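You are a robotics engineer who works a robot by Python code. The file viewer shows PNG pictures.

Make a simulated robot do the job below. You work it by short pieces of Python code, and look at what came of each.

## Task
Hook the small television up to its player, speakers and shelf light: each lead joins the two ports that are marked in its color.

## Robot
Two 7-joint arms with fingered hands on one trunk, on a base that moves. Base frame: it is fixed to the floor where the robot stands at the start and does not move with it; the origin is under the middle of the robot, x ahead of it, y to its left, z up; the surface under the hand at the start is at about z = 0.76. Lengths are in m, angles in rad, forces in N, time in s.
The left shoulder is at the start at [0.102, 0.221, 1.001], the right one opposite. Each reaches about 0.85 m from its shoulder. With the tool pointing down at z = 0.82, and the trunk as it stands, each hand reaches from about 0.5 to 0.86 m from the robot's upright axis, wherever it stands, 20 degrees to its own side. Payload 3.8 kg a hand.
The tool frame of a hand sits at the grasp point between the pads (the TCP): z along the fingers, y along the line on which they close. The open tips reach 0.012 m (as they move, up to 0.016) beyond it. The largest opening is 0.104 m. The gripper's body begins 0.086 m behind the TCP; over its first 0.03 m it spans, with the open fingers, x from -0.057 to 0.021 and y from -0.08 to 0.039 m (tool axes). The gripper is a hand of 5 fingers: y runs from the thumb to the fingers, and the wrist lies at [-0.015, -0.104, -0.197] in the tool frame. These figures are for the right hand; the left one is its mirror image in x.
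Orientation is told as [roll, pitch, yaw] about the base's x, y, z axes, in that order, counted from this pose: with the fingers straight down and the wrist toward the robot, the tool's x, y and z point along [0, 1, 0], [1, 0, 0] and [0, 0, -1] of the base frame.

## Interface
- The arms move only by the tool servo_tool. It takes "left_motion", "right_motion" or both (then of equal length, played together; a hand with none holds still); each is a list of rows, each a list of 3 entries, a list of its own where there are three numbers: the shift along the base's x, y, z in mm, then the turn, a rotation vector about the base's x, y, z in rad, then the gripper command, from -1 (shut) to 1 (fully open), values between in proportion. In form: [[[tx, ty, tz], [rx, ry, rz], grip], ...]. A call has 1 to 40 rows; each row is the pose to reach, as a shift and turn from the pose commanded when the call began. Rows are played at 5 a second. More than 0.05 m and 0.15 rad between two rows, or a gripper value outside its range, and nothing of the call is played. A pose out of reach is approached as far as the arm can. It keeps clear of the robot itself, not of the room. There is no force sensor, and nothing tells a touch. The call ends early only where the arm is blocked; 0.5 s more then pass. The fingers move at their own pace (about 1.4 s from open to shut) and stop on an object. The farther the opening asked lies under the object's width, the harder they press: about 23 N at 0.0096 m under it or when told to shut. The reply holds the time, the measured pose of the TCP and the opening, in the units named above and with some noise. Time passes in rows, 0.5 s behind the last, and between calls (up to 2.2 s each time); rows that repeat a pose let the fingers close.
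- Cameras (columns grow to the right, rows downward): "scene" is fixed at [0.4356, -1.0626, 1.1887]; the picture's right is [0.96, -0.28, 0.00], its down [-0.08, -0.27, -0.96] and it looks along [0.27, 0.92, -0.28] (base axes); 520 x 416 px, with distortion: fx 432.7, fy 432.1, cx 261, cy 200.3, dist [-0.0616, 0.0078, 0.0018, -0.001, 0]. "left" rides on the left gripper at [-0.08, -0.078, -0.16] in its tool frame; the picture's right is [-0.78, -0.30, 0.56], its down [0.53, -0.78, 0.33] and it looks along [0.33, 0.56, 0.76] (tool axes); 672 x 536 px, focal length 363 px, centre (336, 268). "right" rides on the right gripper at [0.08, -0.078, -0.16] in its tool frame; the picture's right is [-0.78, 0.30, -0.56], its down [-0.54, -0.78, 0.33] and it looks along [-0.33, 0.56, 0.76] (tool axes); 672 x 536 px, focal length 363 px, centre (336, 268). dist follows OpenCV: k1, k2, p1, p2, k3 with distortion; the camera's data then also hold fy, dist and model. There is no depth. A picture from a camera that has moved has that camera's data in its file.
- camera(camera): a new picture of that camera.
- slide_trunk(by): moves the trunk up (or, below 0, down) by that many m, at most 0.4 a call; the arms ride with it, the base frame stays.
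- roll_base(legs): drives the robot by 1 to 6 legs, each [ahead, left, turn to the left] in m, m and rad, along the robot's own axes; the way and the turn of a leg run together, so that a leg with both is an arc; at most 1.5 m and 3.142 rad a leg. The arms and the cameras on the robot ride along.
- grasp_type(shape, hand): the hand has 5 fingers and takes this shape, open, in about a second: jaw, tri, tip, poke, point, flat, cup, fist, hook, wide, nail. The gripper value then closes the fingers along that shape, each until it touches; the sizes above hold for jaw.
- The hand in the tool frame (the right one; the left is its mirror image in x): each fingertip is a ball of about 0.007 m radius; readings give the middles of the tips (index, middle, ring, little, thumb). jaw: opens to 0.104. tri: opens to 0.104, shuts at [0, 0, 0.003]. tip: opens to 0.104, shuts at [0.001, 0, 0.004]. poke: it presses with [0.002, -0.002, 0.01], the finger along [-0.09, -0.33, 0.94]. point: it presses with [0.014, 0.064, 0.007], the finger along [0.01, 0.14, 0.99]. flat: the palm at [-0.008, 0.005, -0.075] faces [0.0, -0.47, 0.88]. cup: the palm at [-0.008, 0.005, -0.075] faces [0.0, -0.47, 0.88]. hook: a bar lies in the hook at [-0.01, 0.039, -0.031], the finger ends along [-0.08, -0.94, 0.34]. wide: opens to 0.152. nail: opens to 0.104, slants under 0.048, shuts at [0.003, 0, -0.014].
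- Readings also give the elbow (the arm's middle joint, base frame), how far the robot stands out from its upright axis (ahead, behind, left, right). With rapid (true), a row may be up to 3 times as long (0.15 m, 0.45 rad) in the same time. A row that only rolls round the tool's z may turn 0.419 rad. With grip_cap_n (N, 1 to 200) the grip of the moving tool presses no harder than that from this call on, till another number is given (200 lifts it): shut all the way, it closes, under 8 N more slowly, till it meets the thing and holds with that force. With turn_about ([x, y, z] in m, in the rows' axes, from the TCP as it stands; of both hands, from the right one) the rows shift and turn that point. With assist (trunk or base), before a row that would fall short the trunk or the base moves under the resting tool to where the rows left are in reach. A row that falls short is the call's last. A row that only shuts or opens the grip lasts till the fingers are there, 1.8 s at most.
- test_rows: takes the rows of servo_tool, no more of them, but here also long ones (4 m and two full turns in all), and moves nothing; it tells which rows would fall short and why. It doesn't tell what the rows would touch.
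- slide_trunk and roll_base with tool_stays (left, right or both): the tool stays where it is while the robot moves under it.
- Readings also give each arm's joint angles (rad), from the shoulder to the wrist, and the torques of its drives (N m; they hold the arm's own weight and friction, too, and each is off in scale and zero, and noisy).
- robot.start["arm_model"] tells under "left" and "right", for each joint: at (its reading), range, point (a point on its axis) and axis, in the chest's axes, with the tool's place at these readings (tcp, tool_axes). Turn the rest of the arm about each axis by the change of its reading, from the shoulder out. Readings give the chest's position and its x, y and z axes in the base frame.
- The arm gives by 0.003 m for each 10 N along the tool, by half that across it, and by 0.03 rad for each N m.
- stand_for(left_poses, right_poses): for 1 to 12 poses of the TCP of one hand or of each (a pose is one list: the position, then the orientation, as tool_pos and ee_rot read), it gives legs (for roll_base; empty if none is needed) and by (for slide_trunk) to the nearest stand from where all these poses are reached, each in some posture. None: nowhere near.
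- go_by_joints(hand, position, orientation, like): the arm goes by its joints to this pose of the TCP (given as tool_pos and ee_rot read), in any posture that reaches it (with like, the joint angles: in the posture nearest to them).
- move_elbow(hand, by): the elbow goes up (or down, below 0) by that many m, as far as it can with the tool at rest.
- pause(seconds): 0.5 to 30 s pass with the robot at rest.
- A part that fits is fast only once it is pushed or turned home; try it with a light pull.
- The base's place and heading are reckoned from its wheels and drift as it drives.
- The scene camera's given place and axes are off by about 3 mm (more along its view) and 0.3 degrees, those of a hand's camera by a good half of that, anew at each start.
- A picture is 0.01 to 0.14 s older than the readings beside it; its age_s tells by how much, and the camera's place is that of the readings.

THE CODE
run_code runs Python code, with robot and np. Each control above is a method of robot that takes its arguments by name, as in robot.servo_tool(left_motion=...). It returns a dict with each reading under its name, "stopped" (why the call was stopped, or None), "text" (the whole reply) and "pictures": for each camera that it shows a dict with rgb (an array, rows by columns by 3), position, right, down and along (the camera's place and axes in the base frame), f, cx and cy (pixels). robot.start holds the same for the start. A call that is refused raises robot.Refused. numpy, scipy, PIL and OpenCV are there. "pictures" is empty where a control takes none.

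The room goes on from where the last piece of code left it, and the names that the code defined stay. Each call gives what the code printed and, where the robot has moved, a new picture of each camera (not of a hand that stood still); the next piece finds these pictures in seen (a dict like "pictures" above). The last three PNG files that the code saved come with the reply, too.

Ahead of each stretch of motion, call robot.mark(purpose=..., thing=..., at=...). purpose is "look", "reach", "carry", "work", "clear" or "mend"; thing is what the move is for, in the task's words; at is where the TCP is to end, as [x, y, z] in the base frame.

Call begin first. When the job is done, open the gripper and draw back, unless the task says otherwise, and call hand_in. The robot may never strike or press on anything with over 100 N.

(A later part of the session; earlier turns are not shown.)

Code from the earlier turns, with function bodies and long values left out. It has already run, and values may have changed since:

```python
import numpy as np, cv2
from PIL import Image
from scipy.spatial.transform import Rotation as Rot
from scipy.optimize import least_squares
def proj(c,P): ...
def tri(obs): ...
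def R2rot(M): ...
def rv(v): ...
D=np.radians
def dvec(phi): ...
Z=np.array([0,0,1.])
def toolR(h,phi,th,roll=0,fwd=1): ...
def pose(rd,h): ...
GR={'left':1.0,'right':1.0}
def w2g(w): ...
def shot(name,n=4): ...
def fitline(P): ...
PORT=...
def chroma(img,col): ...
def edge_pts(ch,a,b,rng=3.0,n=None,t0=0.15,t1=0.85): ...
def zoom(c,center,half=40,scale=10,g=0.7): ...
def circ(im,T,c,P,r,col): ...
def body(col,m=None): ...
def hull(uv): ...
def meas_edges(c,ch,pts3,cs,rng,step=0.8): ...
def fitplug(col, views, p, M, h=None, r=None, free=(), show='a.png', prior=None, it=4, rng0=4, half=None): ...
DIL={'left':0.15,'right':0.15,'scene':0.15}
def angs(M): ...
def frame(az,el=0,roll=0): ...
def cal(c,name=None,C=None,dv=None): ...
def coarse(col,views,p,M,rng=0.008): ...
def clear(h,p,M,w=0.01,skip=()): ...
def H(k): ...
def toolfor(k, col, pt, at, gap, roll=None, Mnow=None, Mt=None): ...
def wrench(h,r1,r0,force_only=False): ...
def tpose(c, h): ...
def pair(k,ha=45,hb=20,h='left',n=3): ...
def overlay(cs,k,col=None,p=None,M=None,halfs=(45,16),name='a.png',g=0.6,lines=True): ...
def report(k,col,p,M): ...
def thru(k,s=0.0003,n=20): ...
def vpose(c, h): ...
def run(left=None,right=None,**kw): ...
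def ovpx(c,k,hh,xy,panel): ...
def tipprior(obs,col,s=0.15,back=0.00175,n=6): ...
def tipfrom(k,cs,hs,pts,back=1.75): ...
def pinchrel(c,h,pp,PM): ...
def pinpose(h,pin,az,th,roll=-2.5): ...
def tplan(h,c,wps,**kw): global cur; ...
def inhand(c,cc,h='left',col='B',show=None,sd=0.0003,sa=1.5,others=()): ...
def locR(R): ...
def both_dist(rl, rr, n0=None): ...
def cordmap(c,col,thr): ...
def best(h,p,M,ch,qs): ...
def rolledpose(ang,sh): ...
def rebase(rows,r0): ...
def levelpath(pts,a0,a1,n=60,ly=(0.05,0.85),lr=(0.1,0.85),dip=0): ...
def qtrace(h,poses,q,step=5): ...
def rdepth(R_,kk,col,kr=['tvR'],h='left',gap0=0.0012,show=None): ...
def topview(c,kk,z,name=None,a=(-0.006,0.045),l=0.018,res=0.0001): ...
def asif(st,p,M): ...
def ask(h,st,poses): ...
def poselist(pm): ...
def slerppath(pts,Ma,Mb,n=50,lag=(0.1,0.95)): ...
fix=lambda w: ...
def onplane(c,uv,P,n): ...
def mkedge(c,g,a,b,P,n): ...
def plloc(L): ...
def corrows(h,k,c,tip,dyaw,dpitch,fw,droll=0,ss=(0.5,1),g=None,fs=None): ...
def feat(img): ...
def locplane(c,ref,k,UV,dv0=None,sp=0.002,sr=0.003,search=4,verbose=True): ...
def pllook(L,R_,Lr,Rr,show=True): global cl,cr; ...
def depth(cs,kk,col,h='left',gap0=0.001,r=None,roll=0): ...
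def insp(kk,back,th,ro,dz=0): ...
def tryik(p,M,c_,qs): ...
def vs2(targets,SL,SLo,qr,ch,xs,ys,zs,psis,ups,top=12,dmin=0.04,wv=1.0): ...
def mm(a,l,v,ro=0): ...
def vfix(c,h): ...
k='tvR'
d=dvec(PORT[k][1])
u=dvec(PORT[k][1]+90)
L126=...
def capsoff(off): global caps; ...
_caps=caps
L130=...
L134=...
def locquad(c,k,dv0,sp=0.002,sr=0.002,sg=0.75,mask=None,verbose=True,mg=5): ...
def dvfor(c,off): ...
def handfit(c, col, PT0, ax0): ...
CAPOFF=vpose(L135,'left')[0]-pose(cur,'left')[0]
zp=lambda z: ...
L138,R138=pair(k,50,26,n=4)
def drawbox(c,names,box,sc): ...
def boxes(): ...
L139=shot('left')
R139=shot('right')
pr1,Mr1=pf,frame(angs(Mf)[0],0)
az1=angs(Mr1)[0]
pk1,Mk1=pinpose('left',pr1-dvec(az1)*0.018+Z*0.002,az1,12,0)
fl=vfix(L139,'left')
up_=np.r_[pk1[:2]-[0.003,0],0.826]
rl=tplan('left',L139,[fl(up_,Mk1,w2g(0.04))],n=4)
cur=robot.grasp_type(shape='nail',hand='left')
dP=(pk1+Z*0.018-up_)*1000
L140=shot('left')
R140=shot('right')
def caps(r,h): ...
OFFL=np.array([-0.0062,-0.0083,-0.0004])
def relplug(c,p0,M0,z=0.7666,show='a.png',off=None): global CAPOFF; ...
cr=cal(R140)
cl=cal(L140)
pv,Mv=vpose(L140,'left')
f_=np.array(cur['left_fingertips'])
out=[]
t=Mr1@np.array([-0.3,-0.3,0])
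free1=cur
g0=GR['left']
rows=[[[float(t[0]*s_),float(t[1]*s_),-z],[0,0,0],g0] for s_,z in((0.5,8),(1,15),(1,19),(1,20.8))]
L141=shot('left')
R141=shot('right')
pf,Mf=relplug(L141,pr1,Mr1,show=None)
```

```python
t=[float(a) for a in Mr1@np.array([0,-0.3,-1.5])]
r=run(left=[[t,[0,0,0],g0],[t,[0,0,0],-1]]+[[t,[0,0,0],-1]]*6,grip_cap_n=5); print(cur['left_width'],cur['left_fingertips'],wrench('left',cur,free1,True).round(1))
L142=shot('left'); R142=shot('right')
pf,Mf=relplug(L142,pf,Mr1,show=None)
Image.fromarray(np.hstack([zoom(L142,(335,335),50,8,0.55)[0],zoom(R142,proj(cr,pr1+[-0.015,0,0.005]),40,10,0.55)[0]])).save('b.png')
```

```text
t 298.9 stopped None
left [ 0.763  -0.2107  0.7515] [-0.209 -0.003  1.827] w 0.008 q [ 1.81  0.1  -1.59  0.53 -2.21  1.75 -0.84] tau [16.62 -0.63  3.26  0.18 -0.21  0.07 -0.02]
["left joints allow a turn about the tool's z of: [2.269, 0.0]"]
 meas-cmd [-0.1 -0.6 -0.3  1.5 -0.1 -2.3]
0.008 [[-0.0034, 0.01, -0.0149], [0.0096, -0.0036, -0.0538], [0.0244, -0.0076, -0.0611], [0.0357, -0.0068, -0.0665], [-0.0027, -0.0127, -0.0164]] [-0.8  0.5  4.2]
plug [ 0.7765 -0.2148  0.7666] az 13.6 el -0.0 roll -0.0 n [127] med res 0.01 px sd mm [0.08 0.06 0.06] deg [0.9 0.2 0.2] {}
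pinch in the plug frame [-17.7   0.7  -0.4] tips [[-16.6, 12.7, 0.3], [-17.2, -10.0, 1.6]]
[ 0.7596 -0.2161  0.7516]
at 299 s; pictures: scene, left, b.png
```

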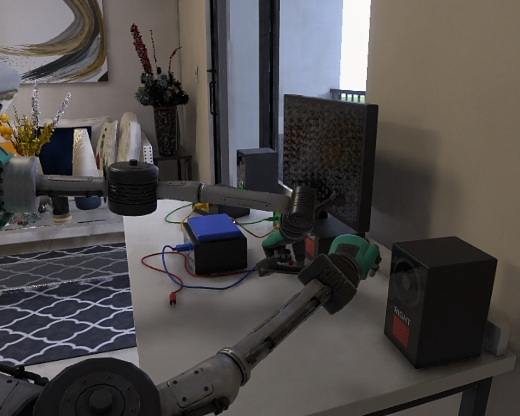

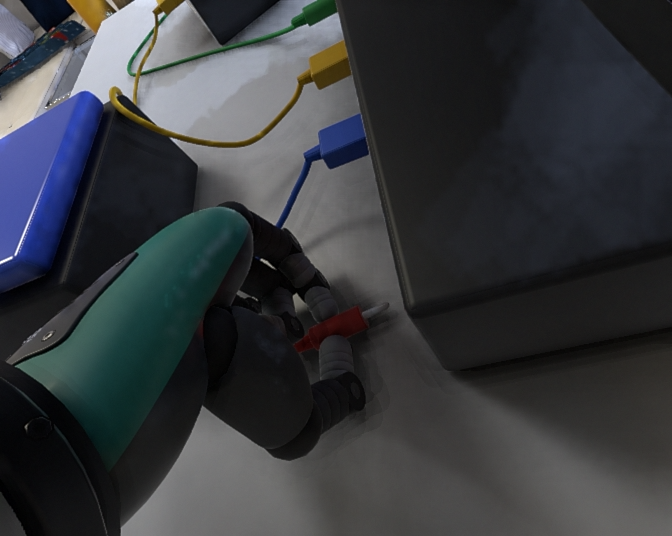

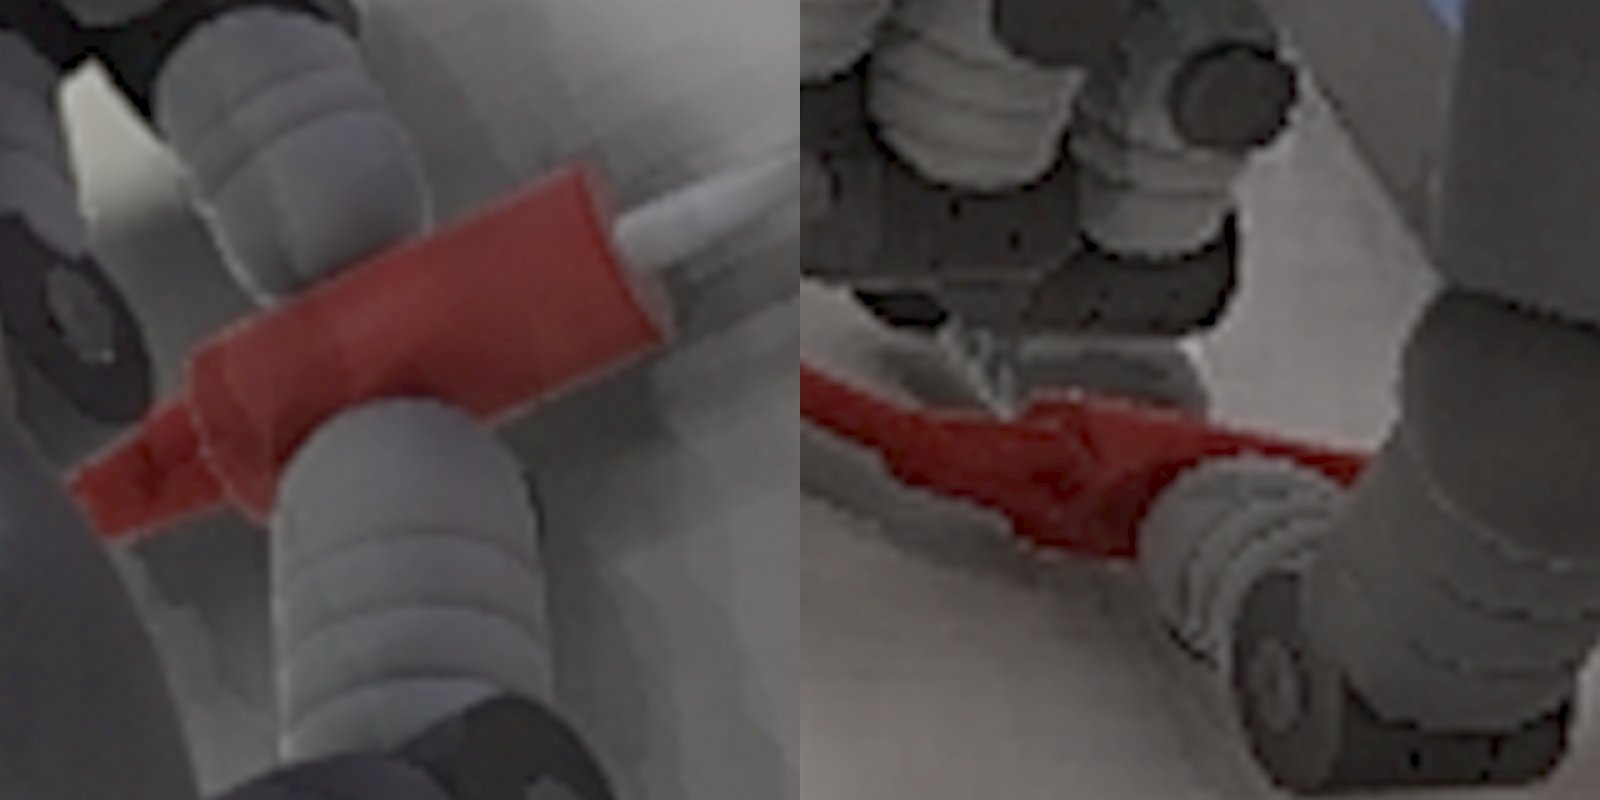

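```python
pv,Mv=vpose(L142,'left'); PT=Mv.T@(pf-pv); MT=Mv.T@Mf; print(PT*1000,MT[:,0])
pw_=np.array([0.7742,-0.2150,0.7666]); pv2=pv+pw_-pf
pe,Me=toolfor(k,'R',PT,MT[:,0],0.008,Mnow=toolR('left',PORT[k][1],12,0)); print(pe,R2rot(Me),{a:(round(float(b[0]),3),b[1]) for a,b in clear('left',pe,Me,0.012).items() if b[0]<0.04})
dP=(pe-pv2)*1000; dW=Rot.from_matrix(Me@Mv.T).as_rotvec(); print(dP,dW)
rows=[[[0,0,4],[0,0,0],-1],[[0,0,11],[0,0,0],-1]]+[[[float(dP[0]*a),float(dP[1]*a),float(dP[2]*b)],[float(x) for x in dW*a],-1] for a,b in((0.15,0.55),(0.45,0.76),(0.75,0.91),(0.94,0.98),(1,1))]
t=robot.test_rows(left_motion=rows)['text'].split('\n')[:-1]; print(t)
robot.mark(purpose='carry',thing='red lead plug to the TV',at=[float(x) for x in pe])
r=run(left=rows); print(cur['left_width'],cur['left_fingertips'])
L143,R143=pair(k,60,26,n=4)
```

```text
[-19.366   -2.9919 -11.2261] [-0.9779 -0.0165  0.2082]
[ 0.7642 -0.2011  0.7848] [-0.2098  0.      1.6333] {'tvbase': (0.032, 1), 'screen': (0.025, 23), 'table': (0.03, 6)}
[ 6.7979 15.1641 33.2195] [-0.0018 -0.0003 -0.1912]
['every row is in reach']
t 300.7 stopped None
left [ 0.7691 -0.1967  0.7835] [-0.207 -0.002  1.637] w 0.0085 q [ 1.87  0.28 -1.6   0.81 -2.21  1.74 -0.94] tau [18.93 -0.24  4.84 -0.28 -0.86  0.06  0.09]
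["left joints allow a turn about the tool's z of: [2.094, -0.175]"]
 meas-cmd [-0.8 -1.7 -1.5  2.2  1.6 -1.1]
0.0085 [[-0.0034, 0.01, -0.0149], [0.0096, -0.0036, -0.0538], [0.0256, -0.0069, -0.0622], [0.0375, -0.0068, -0.0669], [-0.0027, -0.0127, -0.0164]]
at 301 s; pictures: scene, left, c.png
```

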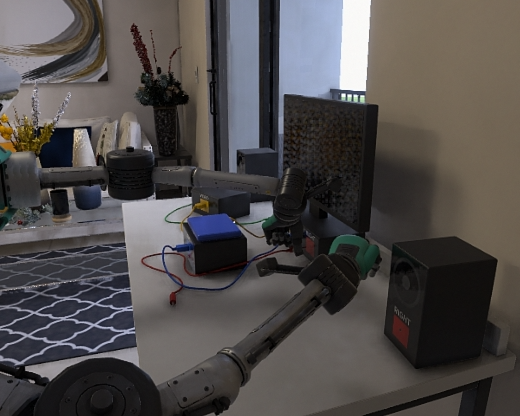

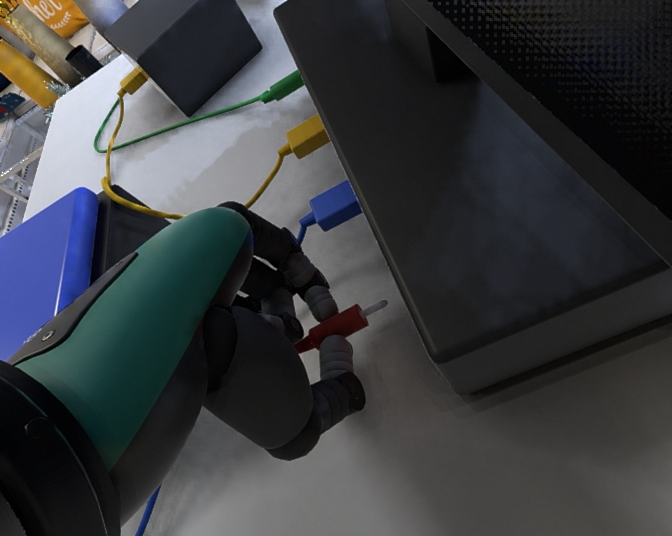

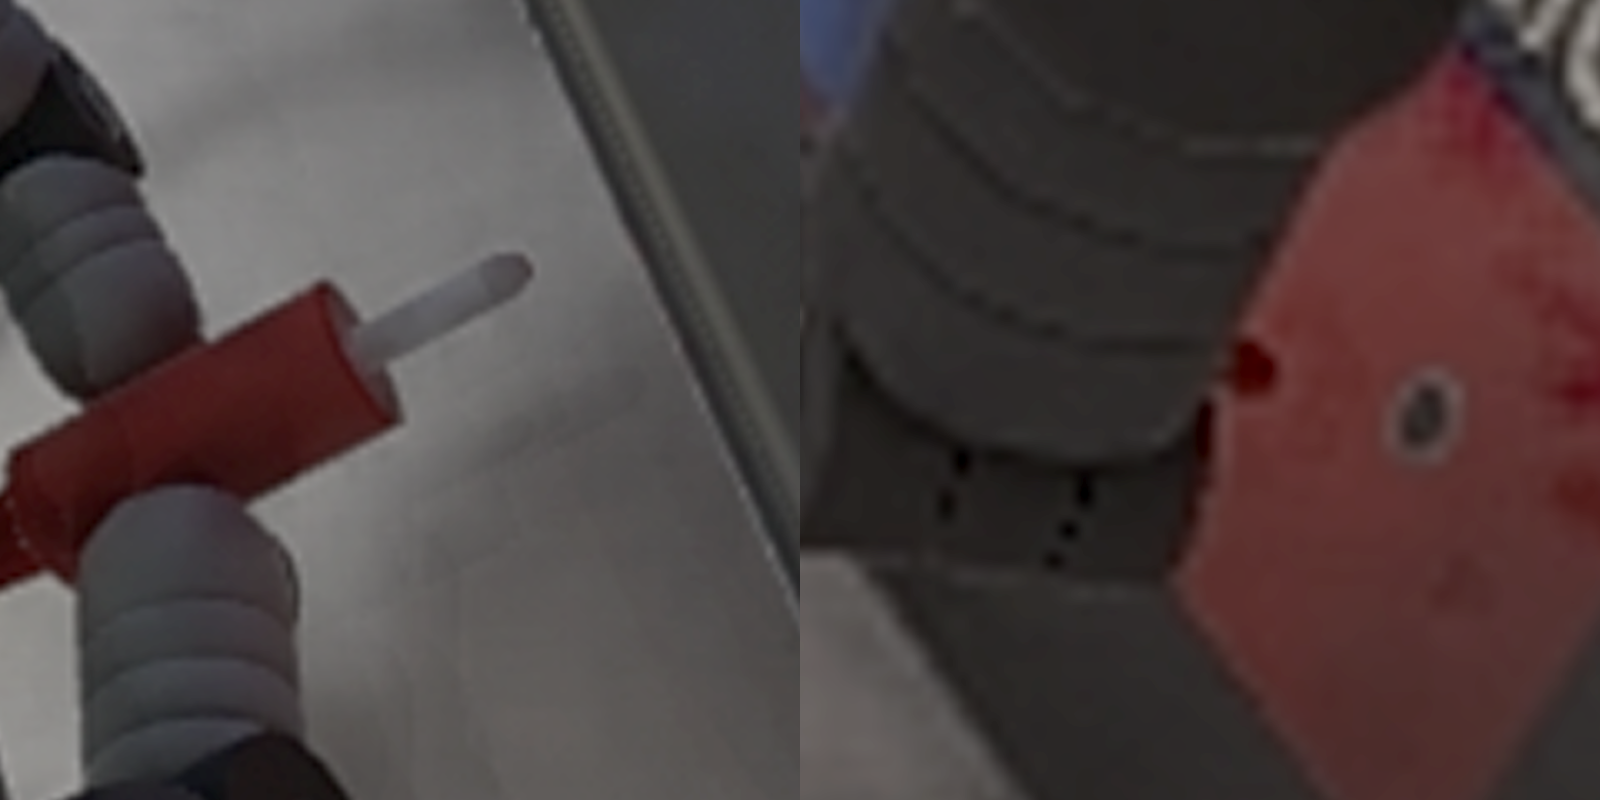

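```python
import io,contextlib
def quiet(f,*a,**kw):
    with contextlib.redirect_stdout(io.StringIO()): return f(*a,**kw)
SEAT={}
refs=[cal(c) for c in(L138,L139,L134,L130,L126)]
for kk,col in(('tvB','B'),('tvY','Y')):
    M0=frame(PORT[kk][1],0,0); pr=lambda p,M:np.r_[np.tile((p-H(kk)+0.0006*M0[:,0])/0.0015,10),np.tile(Rot.from_matrix(M0.T@M).as_rotvec()/D(2),10)]
    SEAT[kk]=fitplug(col,refs,H(kk)-0.0006*M0[:,0],M0,None,None,show=None,prior=pr,rng0=3); report(kk,col,*SEAT[kk])
c0,ph,hs=boxes()['tvbase']; Rz=rv(Z*D(ph)); V=lambda a,b,e:c0+Rz@(hs*[a,b,e])
print('front-right corner rel. hole',((V(-1,-1,1)-H(k))@np.c_[d,u,Z]*1000).round(1))
gray=lambda c:c['rgb'].astype(float).mean(2)
def linefit3(cs,E,ch=gray,rng=5):
    ls=[fitline(edge_pts(ch(c),*proj(c,np.array(E)),rng=rng,t0=0.1,t1=0.9)[0])[0] for c in cs]
    return [np.round(proj(c,np.array(E))@l[:2]+l[2],2) for c,l in zip(cs,ls)]
L143['dv']=dvfor(L143,OFFL); Image.fromarray(drawbox(L143,['tvbase'],[280,100,672,420],3)).save('a.png'); Image.fromarray(drawbox(L139,['tvbase'],[280,100,672,420],3)).save('b.png')
```

```text
plug [ 0.7998 -0.1328  0.8004] az 2.5 el -0.2 roll 4.6 n [117, 126, 110, 66, 57] med res 0.10 px sd mm [0.04 0.12 0.15] deg [0.6 0.4 0.3] {}
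tip: gap -8.52 left -0.70 up 0.52 mm; yaw -0.1 pitch -0.2 roll 4.6
plug [ 0.7964 -0.0631  0.7999] az 2.9 el -0.0 roll 0.5 n [109, 108, 112, 62, 54] med res 0.16 px sd mm [0.05 0.21 0.2 ] deg [0.4 0.4 0.4] {}
tip: gap -8.29 left -0.90 up 0.04 mm; yaw 0.3 pitch -0.0 roll 0.5
front-right corner rel. hole [  0.  -42.5  34.2]
at 301 s; pictures: a.png, b.png
```

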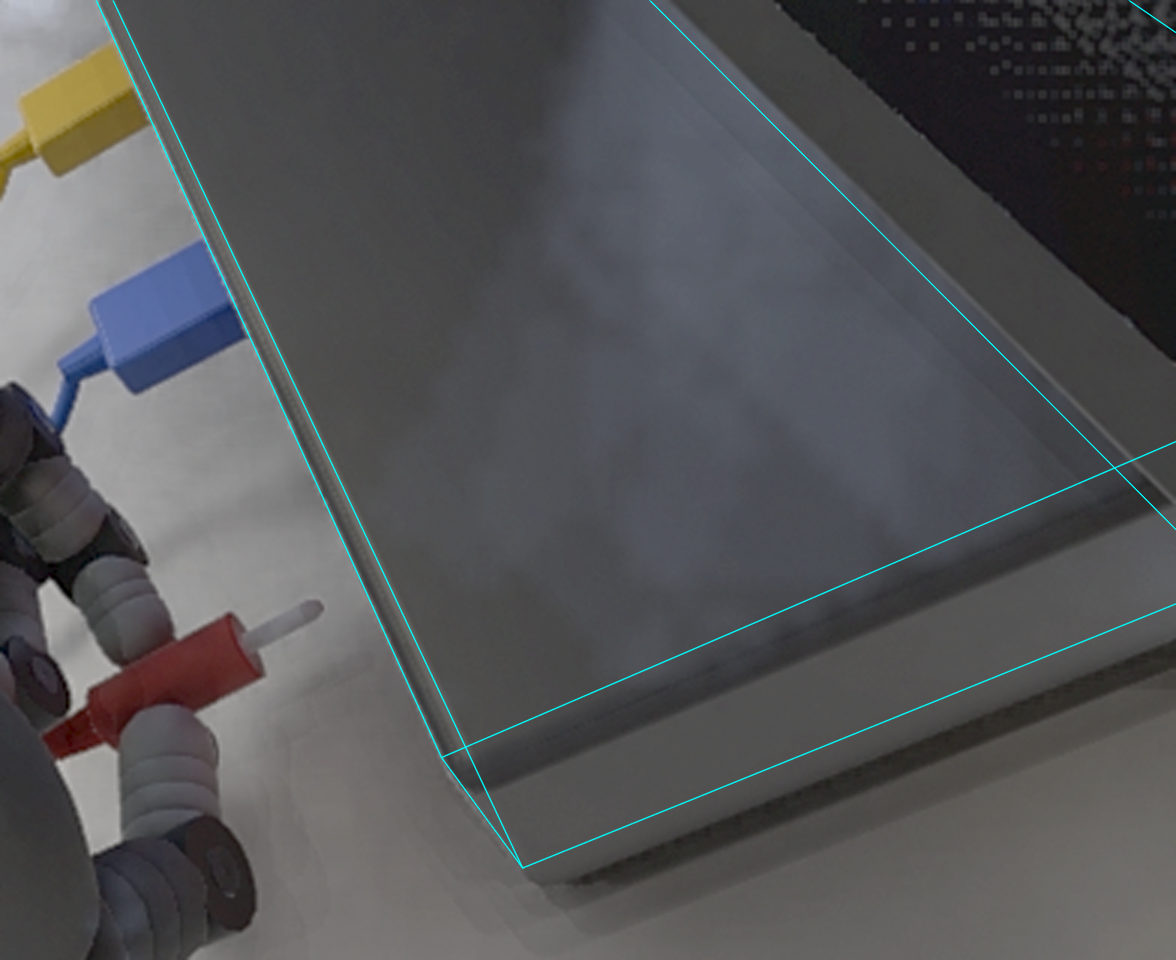

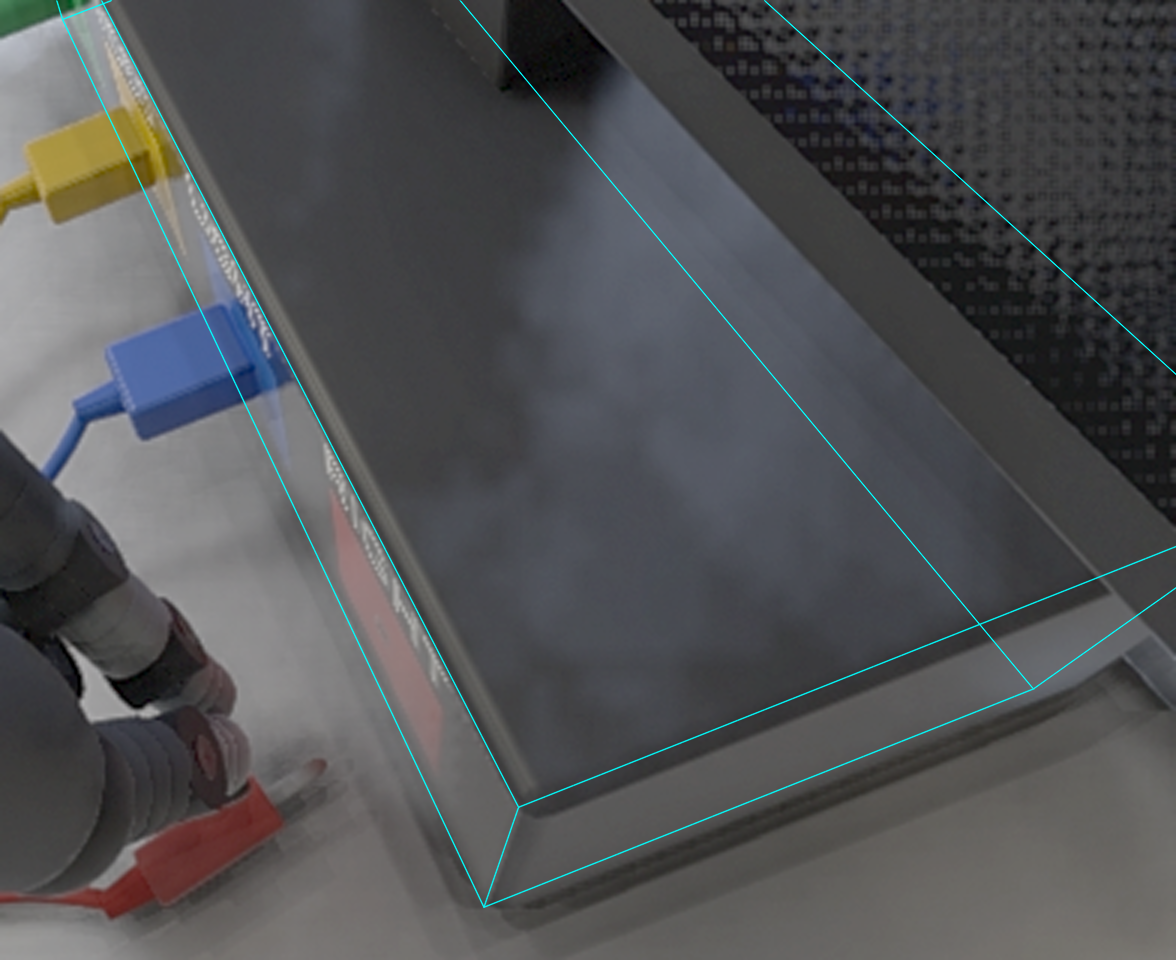

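```python
def sideline(c,cc):
    E=np.array([V(-0.85,-1,-1),V(0.5,-1,-1)])-0.002*u; q=proj(cc,E)
    return E,fitline(edge_pts(gray(c),*q,rng=3.5,t0=0,t1=1)[0])[0]
def lat_of(cc,l):
    f=lambda x:np.mean(proj(cc,np.array([V(-0.85,-1,-1),V(0.5,-1,-1)])-x*u)@l[:2]+l[2]); x=0.002
    for i in range(4): x-=f(x)/((f(x+1e-4)-f(x))/1e-4)
    return x
LS=[lat_of(cal(c),sideline(c,cal(c))[1]) for c in(L138,L139,L134)]; print(np.round(LS,4)); LS0=np.mean(LS)
def locplugs(c,dv0,sp=0.002,sr=0.002,verbose=True):
    dv=np.array(dv0); chs_={col:chroma(c['rgb'],col) for col in'BY'}
    for it,rng in enumerate((7,4,2.5,2.5)):
        cc=cal(c,dv=dv); top=proj(cc,np.array([V(-1,-1,1),V(-1,0.5,1)])); t=(top[1]-top[0])/np.linalg.norm(top[1]-top[0]); n=np.array([-t[1],t[0]]); n*=np.sign(n@(proj(cc,H(k)-0.03*d)-top[0]))
        Es=[]
        for kk,col in(('tvB','B'),('tvY','Y')):
            X=SEAT[kk][0]+body(col)@SEAT[kk][1].T; E=meas_edges(cc,chs_[col],X,[],rng); Es.append((X,E[(E-top[0])@n>6]))
        l=sideline(c,cc)[1]; SE=np.array([V(-0.85,-1,-1),V(0.5,-1,-1)])-LS0*u
        def f(x):
            cc=cal(c,dv=x); res=[]
            for X,E in Es:
                P,e,nn=hull(proj(cc,X)); res.append((((E[:,None]-P[None])*nn[None]).sum(-1).max(1)-DIL['left'])/1.0)
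            return np.r_[np.concatenate(res),(proj(cc,SE)@l[:2]+l[2])/0.4,(x-dv0)[:3]/sp,(x-dv0)[3:]/sr]
        s=least_squares(f,dv,x_scale=1e-3,loss='soft_l1'); dv=s.x
    c['dv']=dv; cc=cal(c)
    FE=np.array([V(-1,-0.85,0.9),V(-1,-0.55,0.9)]); lf=fitline(edge_pts(gray(c),*proj(cc,FE),rng=4,t0=0,t1=1)[0])[0]; g=lambda x:np.mean(proj(cc,FE+x*d)@lf[:2]+lf[2])
    if verbose: print('dv',(dv*1000).round(1),'n',[len(E) for X,E in Es],'rms %.2f'%np.std(s.fun[:-8]),'side',(s.fun[-8:-6]*0.4).round(2),'front edge at %.2f mm'%(-g(0)/(g(0.001)-g(0))),'vis-odo',((vpose(c,'left')[0]-tpose(c,'left')[0])*1000).round(1))
    return cc
for c in(L140,L141,L142): locplugs(c,dvfor(c,OFFL))
cl=locplugs(L143,dvfor(L143,OFFL)); CAPOFF=vpose(L143,'left')[0]-pose(cur,'left')[0]
R143['dv']=R139['dv']; cr=cal(R143)
p1,M1=inhand(L143,cl,'left','R',sd=0.0003,sa=4); report(k,'R',p1,M1)
overlay([cl,cr],k,'R',p1,M1,halfs=(50,20),name='a.png'); overlay([cl,cr],k,halfs=(50,20),name='b.png',lines=False)
```

```text
[0.0018 0.0018 0.0021]
dv [-5.4  7.5 -1.6  1.5 -0.3 -0.1] n [117, 96] rms 0.16 side [ 0.2  -0.21] front edge at -0.07 mm vis-odo [-6.4 -7.2  0. ]
dv [-8.4  9.9 -2.   1.7 -0.4 -0.6] n [122, 102] rms 0.21 side [ 0.1  -0.16] front edge at 0.02 mm vis-odo [-9.6 -9.3  0.5]
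dv [-8.6  9.9 -2.   1.8 -0.3 -0.6] n [124, 101] rms 0.20 side [ 0.04 -0.09] front edge at 0.05 mm vis-odo [-9.7 -9.3  0.4]
dv [-4.1  7.  -1.6  1.7 -1.  -0.9] n [119, 99] rms 0.16 side [ 0.05 -0.02] front edge at 0.09 mm vis-odo [-6.1 -5.9 -0.3]
plug [ 0.7792 -0.2034  0.799 ] az 6.4 el 0.8 roll 0.0 n [103] med res 0.11 px sd mm [0.14 0.08 0.1 ] deg [0.7 1.3 0.8] {}
in hand shift [-0.21  0.74  0.38] [-0.  -0.9  3.6]
tip: gap 9.77 left 0.63 up -0.58 mm; yaw 3.7 pitch 0.8 roll 0.0
at 301 s; pictures: a.png, b.png
```

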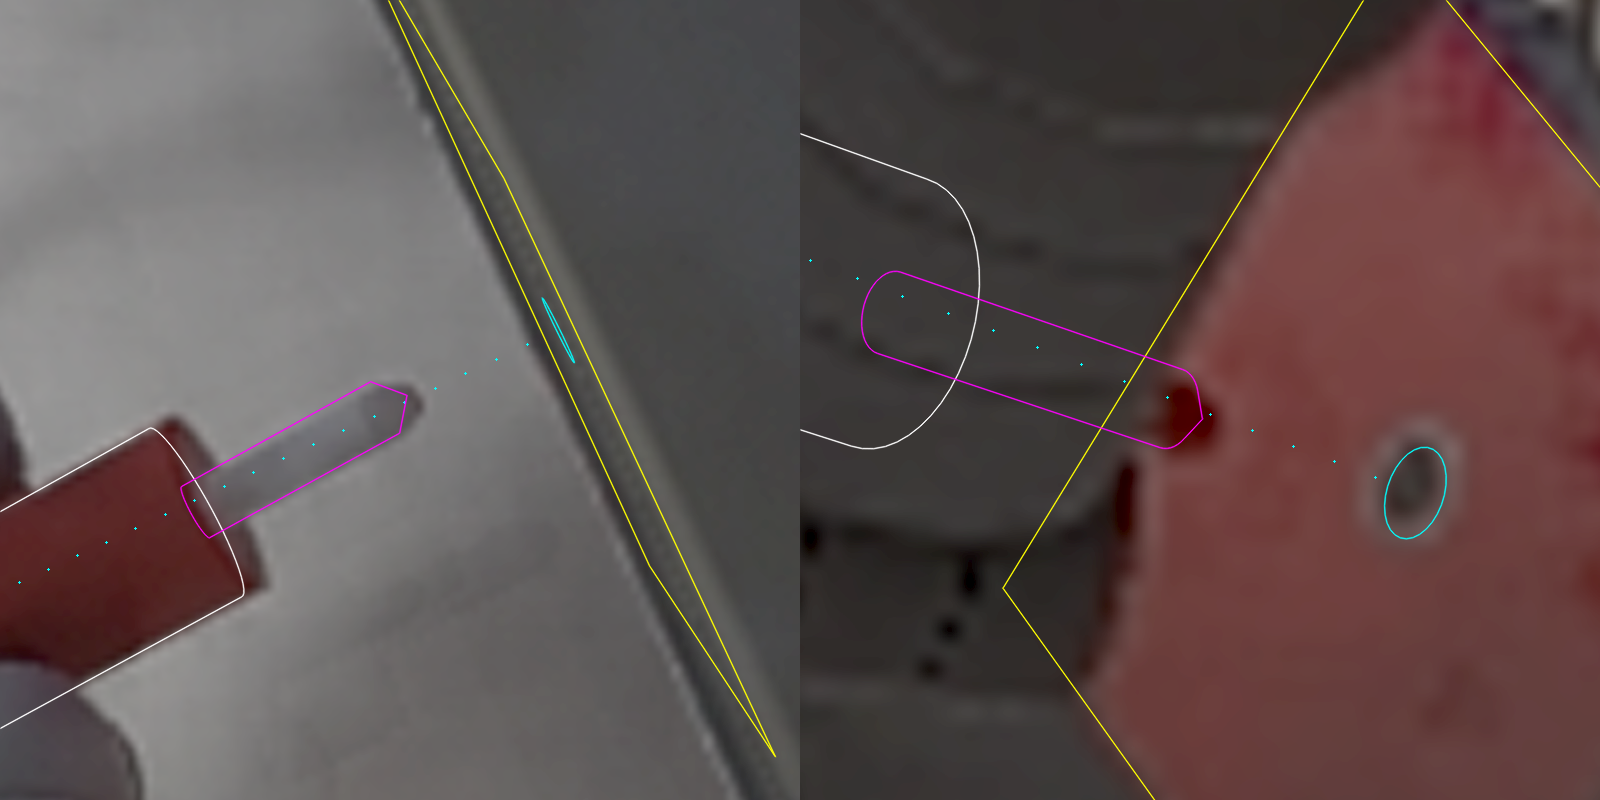

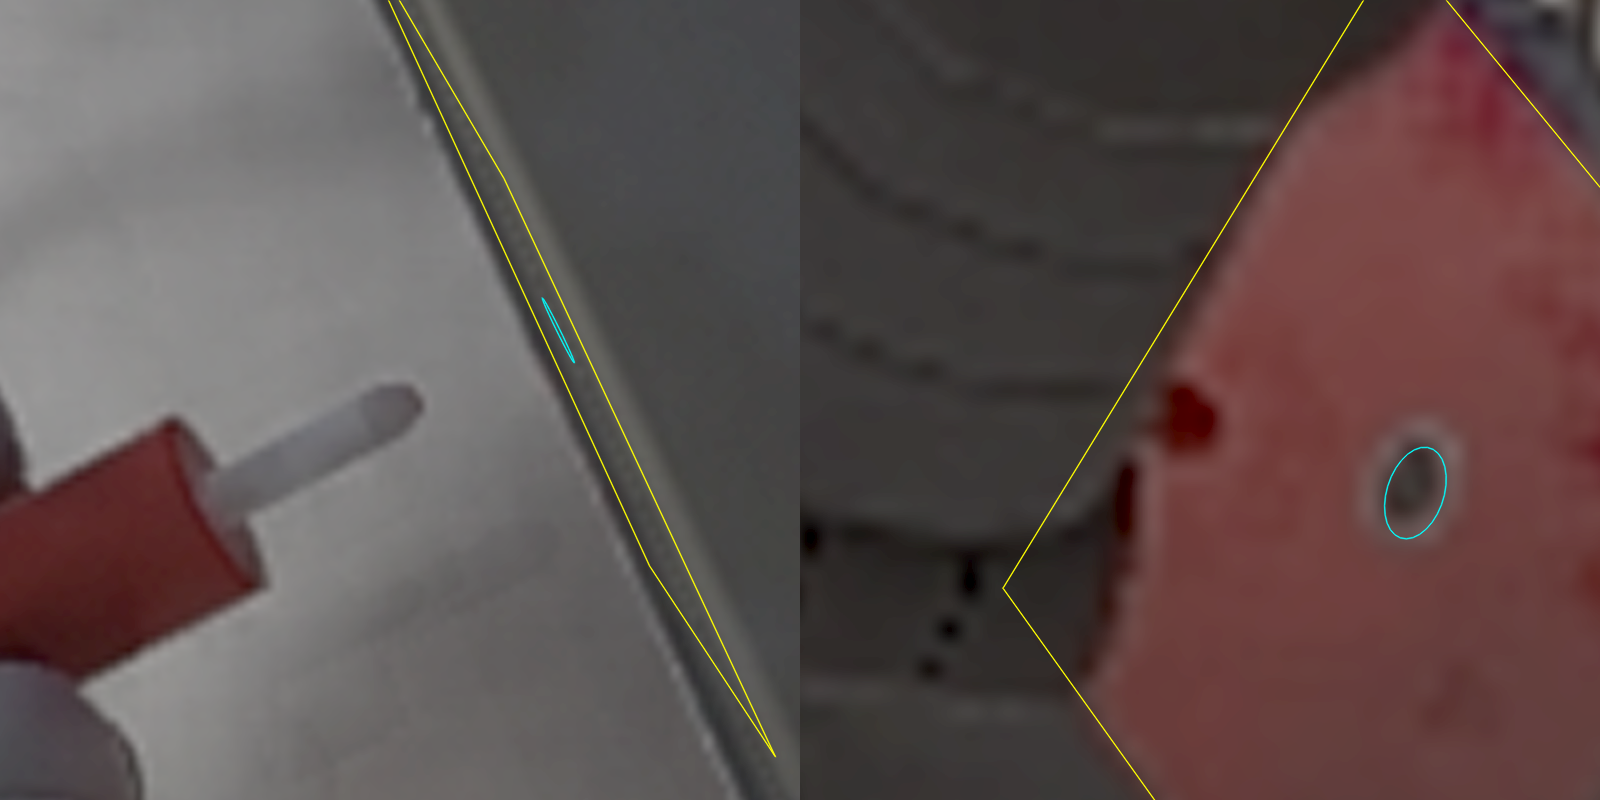

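```python
tp=tipfrom(k,[cl,cr],(50,20),[(397,411),(1186,425)])
pre=cur
robot.mark(purpose='work',thing='red lead plug into the TV',at=[0.776,-0.2,0.786])
rl=corrows('left',k,L143,tp,2.7,0.3,tp[0]-3.0,ss=(0.7,1),fs=(0.55,1))
r=run(left=rl); print(cur['left_width'],cur['left_fingertips'])
L144=shot('left',4); R144=shot('right',6)
cl=locplugs(L144,dvfor(L144,OFFL)); R144['dv']=R139['dv']; cr=cal(R144)
overlay([cl,cr],k,halfs=(36,14),name='b.png')
```

```text
res [array([0.1, 0. ]), array([-0., -0.])] gap 8.91 left 0.04 up -0.86
t 301.6 stopped None
left [ 0.7768 -0.1944  0.7857] [-0.206 -0.002  1.589] w 0.0085 q [ 1.87  0.28 -1.61  0.8  -2.22  1.7  -0.99] tau [18.09  0.25  4.51 -0.34 -0.98 -0.02  0.11]
["left joints allow a turn about the tool's z of: [1.92, -0.175]"]
 meas-cmd [ 1.  -1.2 -0.4  2.3 -2.7 -2. ]
0.0085 [[-0.0034, 0.01, -0.0149], [0.0096, -0.0036, -0.0538], [0.0256, -0.0069, -0.0622], [0.0375, -0.0068, -0.0669], [-0.0027, -0.0127, -0.0164]]
dv [-3.9  8.4 -3.3  1.4 -0.8 -0.6] n [98, 96] rms 0.14 side [ 0.16 -0.09] front edge at 0.10 mm vis-odo [-6.6 -7.6  0.4]
at 302 s; pictures: scene, left, b.png
```

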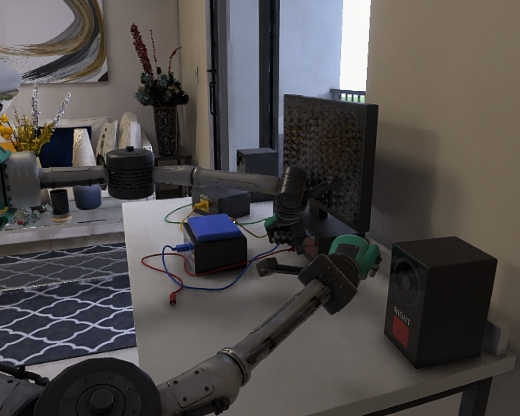

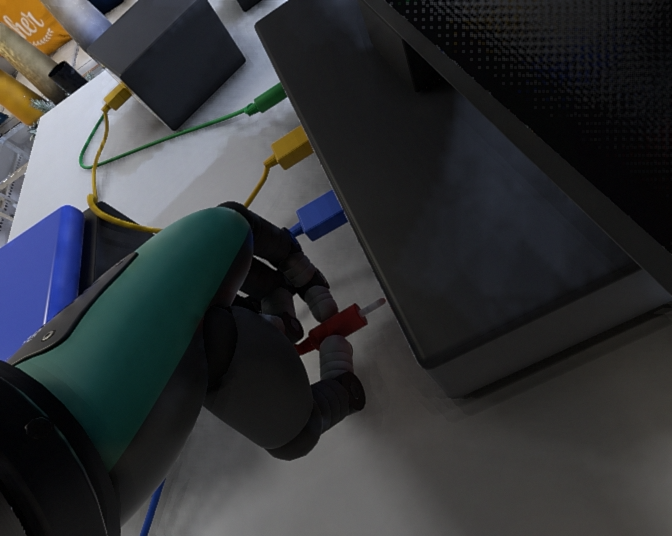

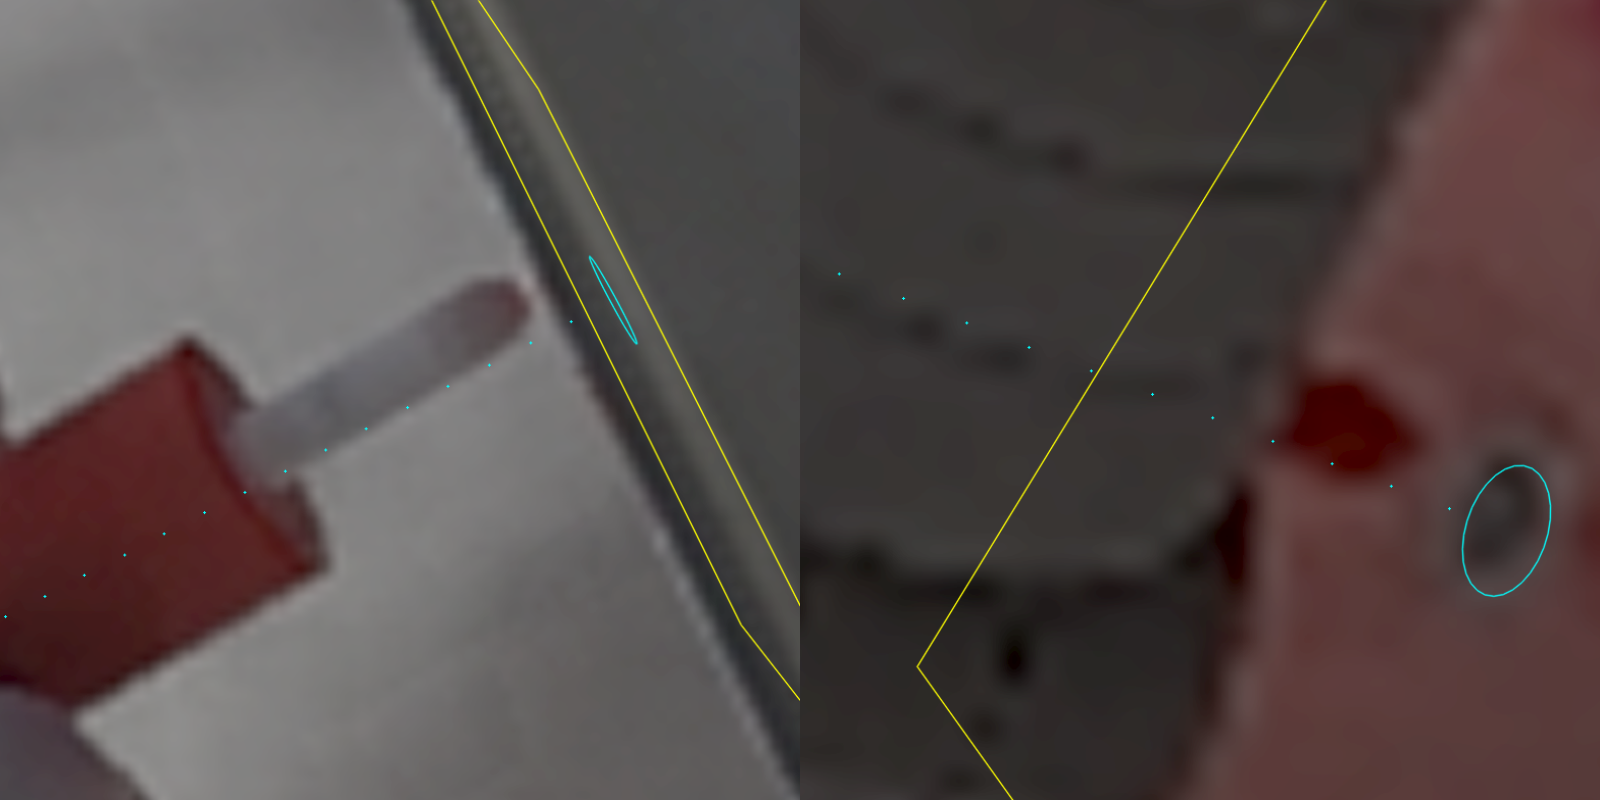

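```python
tp=tipfrom(k,[cl,cr],(36,14),[(493,315),(1371,446)])
CAPOFF=vpose(L144,'left')[0]-pose(cur,'left')[0]
def nailfit(c,cl,cr,obs,M0=None):
    pv,Mv=vpose(c,'left'); M0=Mv@MT if M0 is None else M0; X,_=tri(obs); p0=X-(0.0146-0.00175)*M0[:,0]
    f_=np.array(c['cur']['left_fingertips']); mid=pv+Mv@(PT-0.0183*MT[:,0])
    pr=lambda p,M:np.r_[tipprior(obs,'R',n=12)(p,M),np.tile((p-0.0183*M[:,0]-mid)@np.c_[M[:,1],M[:,2]]/0.0008,6)]
    pp,PM=fitplug('R',[cl],p0,M0,'left',c['cur'],show=None,prior=pr,rng0=3); report(k,'R',pp,PM); pinchrel(c,'left',pp,PM); return pp,PM
obs=[(cl,ovpx(cl,k,36,(493,315),0)),(cr,ovpx(cr,k,14,(1371,446),1))]
pp,PM=nailfit(L144,cl,cr,obs); overlay([cl,cr],k,'R',pp,PM,halfs=(50,20),name='a.png')
```

```text
res [array([0.6, 0.2]), array([-0.2, -0.3])] gap 2.87 left 1.42 up 0.64
plug [ 0.7859 -0.2019  0.8005] az 4.6 el 2.8 roll -0.2 n [117] med res 0.16 px sd mm [0.03 0.07 0.12] deg [0.9 0.5 0.3] {}
tip: gap 3.04 left 1.42 up 1.33 mm; yaw 1.9 pitch 2.8 roll -0.2
pinch in the plug frame [-17.8   1.1  -0.4] tips [[-15.8, 13.0, 0.2], [-18.1, -9.6, 1.5]]
at 302 s; pictures: a.png
```

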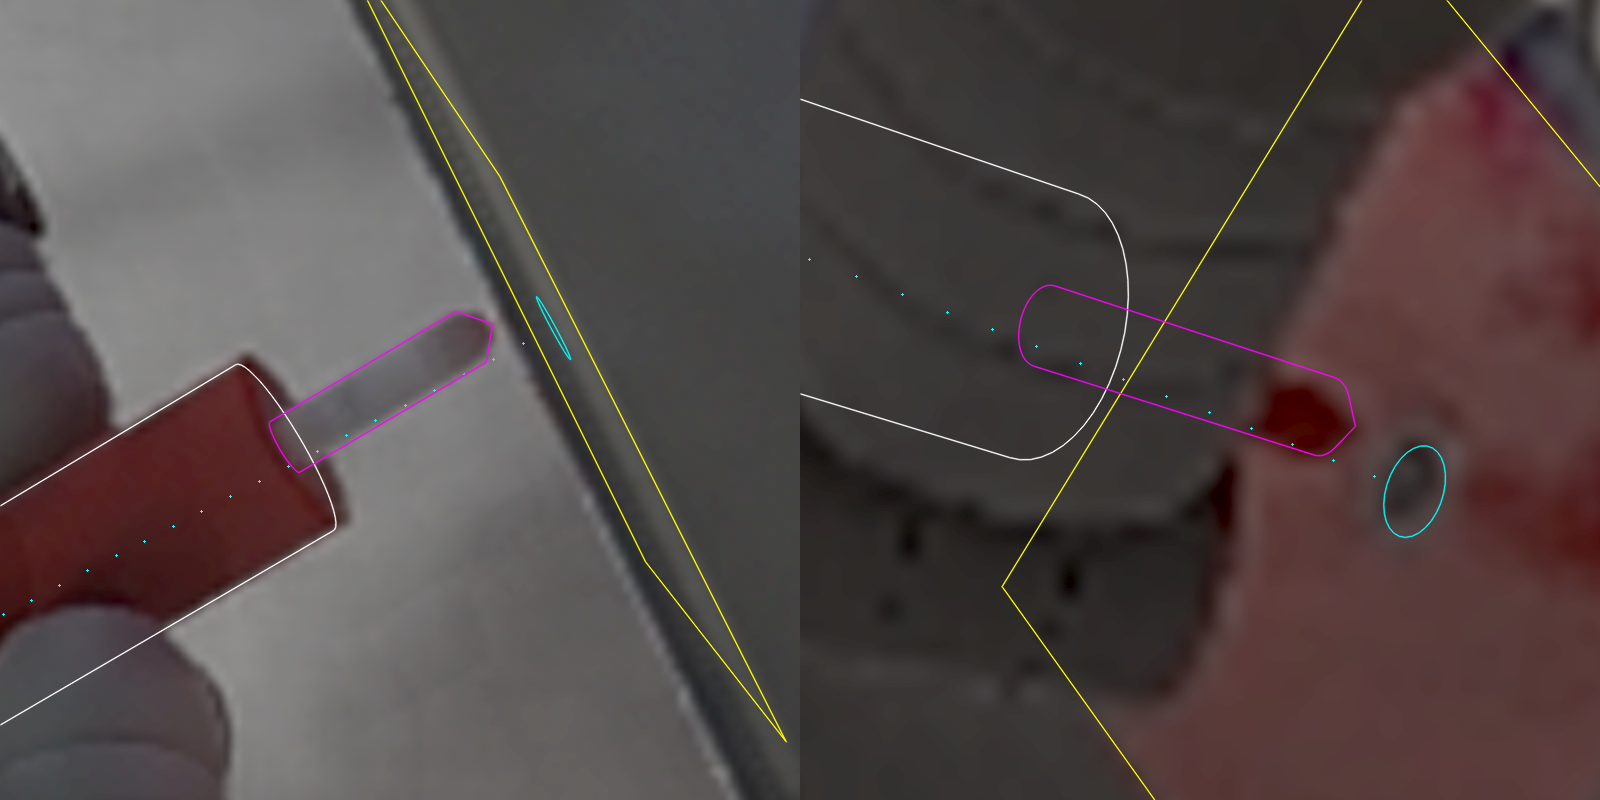

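```python
pre=cur
rl=corrows('left',k,L144,(2.9,1.45,0.8),1.5,2.5,7.0,ss=(0.9,1,1,1),fs=(0.15,0.4,0.72,1))
r=run(left=rl); print(cur['left_width'],cur['left_fingertips'],wrench('left',cur,pre,True).round(1))
L145=shot('left',4); R145=shot('right',6)
cl=locplugs(L145,dvfor(L145,OFFL)); R145['dv']=R139['dv']; cr=cal(R145); CAPOFF=vpose(L145,'left')[0]-pose(cur,'left')[0]
overlay([cl,cr],k,halfs=(50,20),name='b.png')
```

```text
t 302.8 stopped None
left [ 0.781  -0.1956  0.7862] [-0.158  0.005  1.56 ] w 0.0085 q [ 1.88  0.22 -1.6   0.66 -2.2   1.68 -1.1 ] tau [18.62 -0.05  3.99 -0.61 -1.12 -0.29  0.17]
["left joints allow a turn about the tool's z of: [1.92, -0.175]"]
 meas-cmd [-1.2 -2.  -0.5 -3.   1.7 -4.8]
0.0085 [[-0.0034, 0.01, -0.0149], [0.0096, -0.0036, -0.0538], [0.0256, -0.0069, -0.0622], [0.0375, -0.0068, -0.0669], [-0.0027, -0.0127, -0.0164]] [-1.5 -0.3  0.2]
dv [-4.   9.4 -2.7  0.8 -1.5 -1.4] n [99, 83] rms 0.27 side [ 0.15 -0.17] front edge at -0.34 mm vis-odo [-7.3 -7.8 -0.1]
at 303 s; pictures: scene, left, b.png
```

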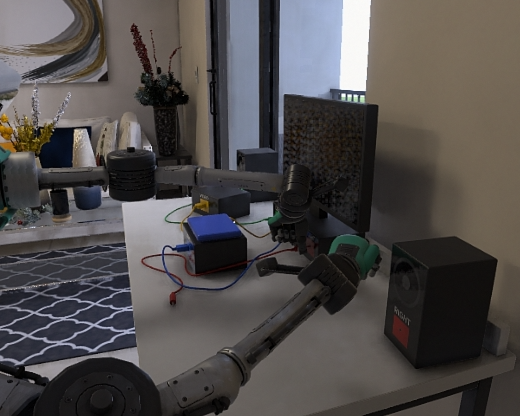

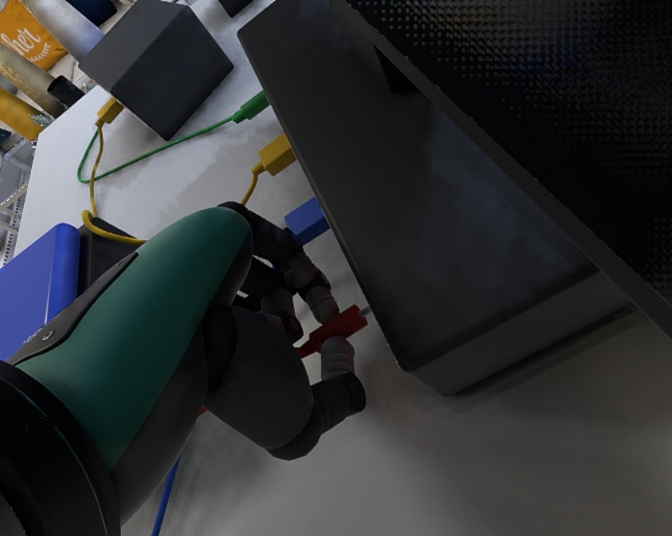

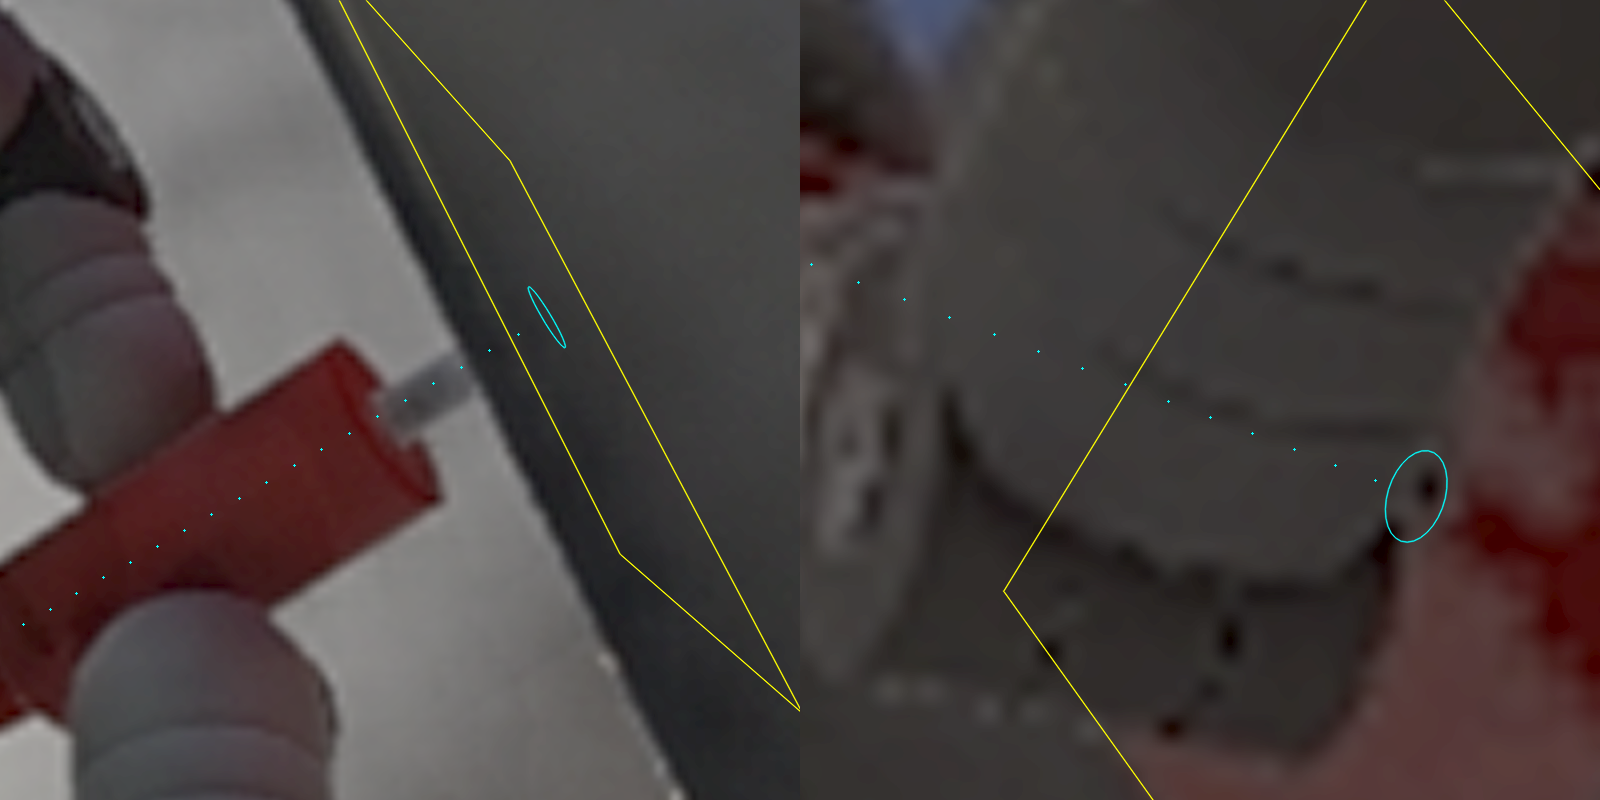

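```python
def axisrel(c,h='left'):
    pv,Mv=vpose(c,h); B=np.c_[dvec(PORT[k][1]),dvec(PORT[k][1]+90),Z]; P=pv+Mv@(PT-0.0183*MT[:,0])
    print('held point rel. hole',((P-H(k))@B*1000).round(1),'theta %.1f'%np.degrees(np.arcsin(Mv[:,2]@B[:,0])),{a:(round(float(b[0]),3),b[1]) for a,b in clear(h,pv,Mv,0.012).items() if b[0]<0.03}); return (P-H(k))@B*1000
axisrel(L143); axisrel(L144); axisrel(L145)
M_=frame(PORT[k][1]+1,1); pp,PM=fitplug('R',[cl],H(k)-0.0115*M_[:,0],M_,'left',cur,show='a.png',prior=lambda p,M:np.r_[thru(k)(p,M),[(M[2,0]-0.02)/0.05]*10],rng0=3); report(k,'R',pp,PM); pinchrel(L145,'left',pp,PM)
a=[zoom(c,(335,335),50,6,0.55)[0] for c in(L142,L143,L145)]; Image.fromarray(np.hstack(a)).save('b.png')
```

```text
held point rel. hole [-42.4  -1.1  -1.1] theta 11.9 {'screen': (0.026, 23), 'table': (0.029, 6)}
held point rel. hole [-36.1   0.8  -0.2] theta 11.9 {'tvbase': (0.026, 8), 'screen': (0.023, 23), 'table': (0.03, 6)}
held point rel. hole [-30.3  -0.4   0.6] theta 9.1 {'tvbase': (0.018, 8), 'screen': (0.012, 23)}
plug [ 0.7909 -0.2023  0.7979] az 1.6 el 8.4 roll 0.1 n [98] med res 0.07 px sd mm [0.14 0.1  0.22] deg [0.9 0.8 0.6] {}
tip: gap -1.80 left 0.05 up 0.25 mm; yaw -1.0 pitch 8.4 roll 0.1
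pinch in the plug frame [-16.6  -0.3   4.5] tips [[-14.7, 11.6, 4.7], [-16.3, -11.0, 6.5]]
at 303 s; pictures: a.png, b.png
```

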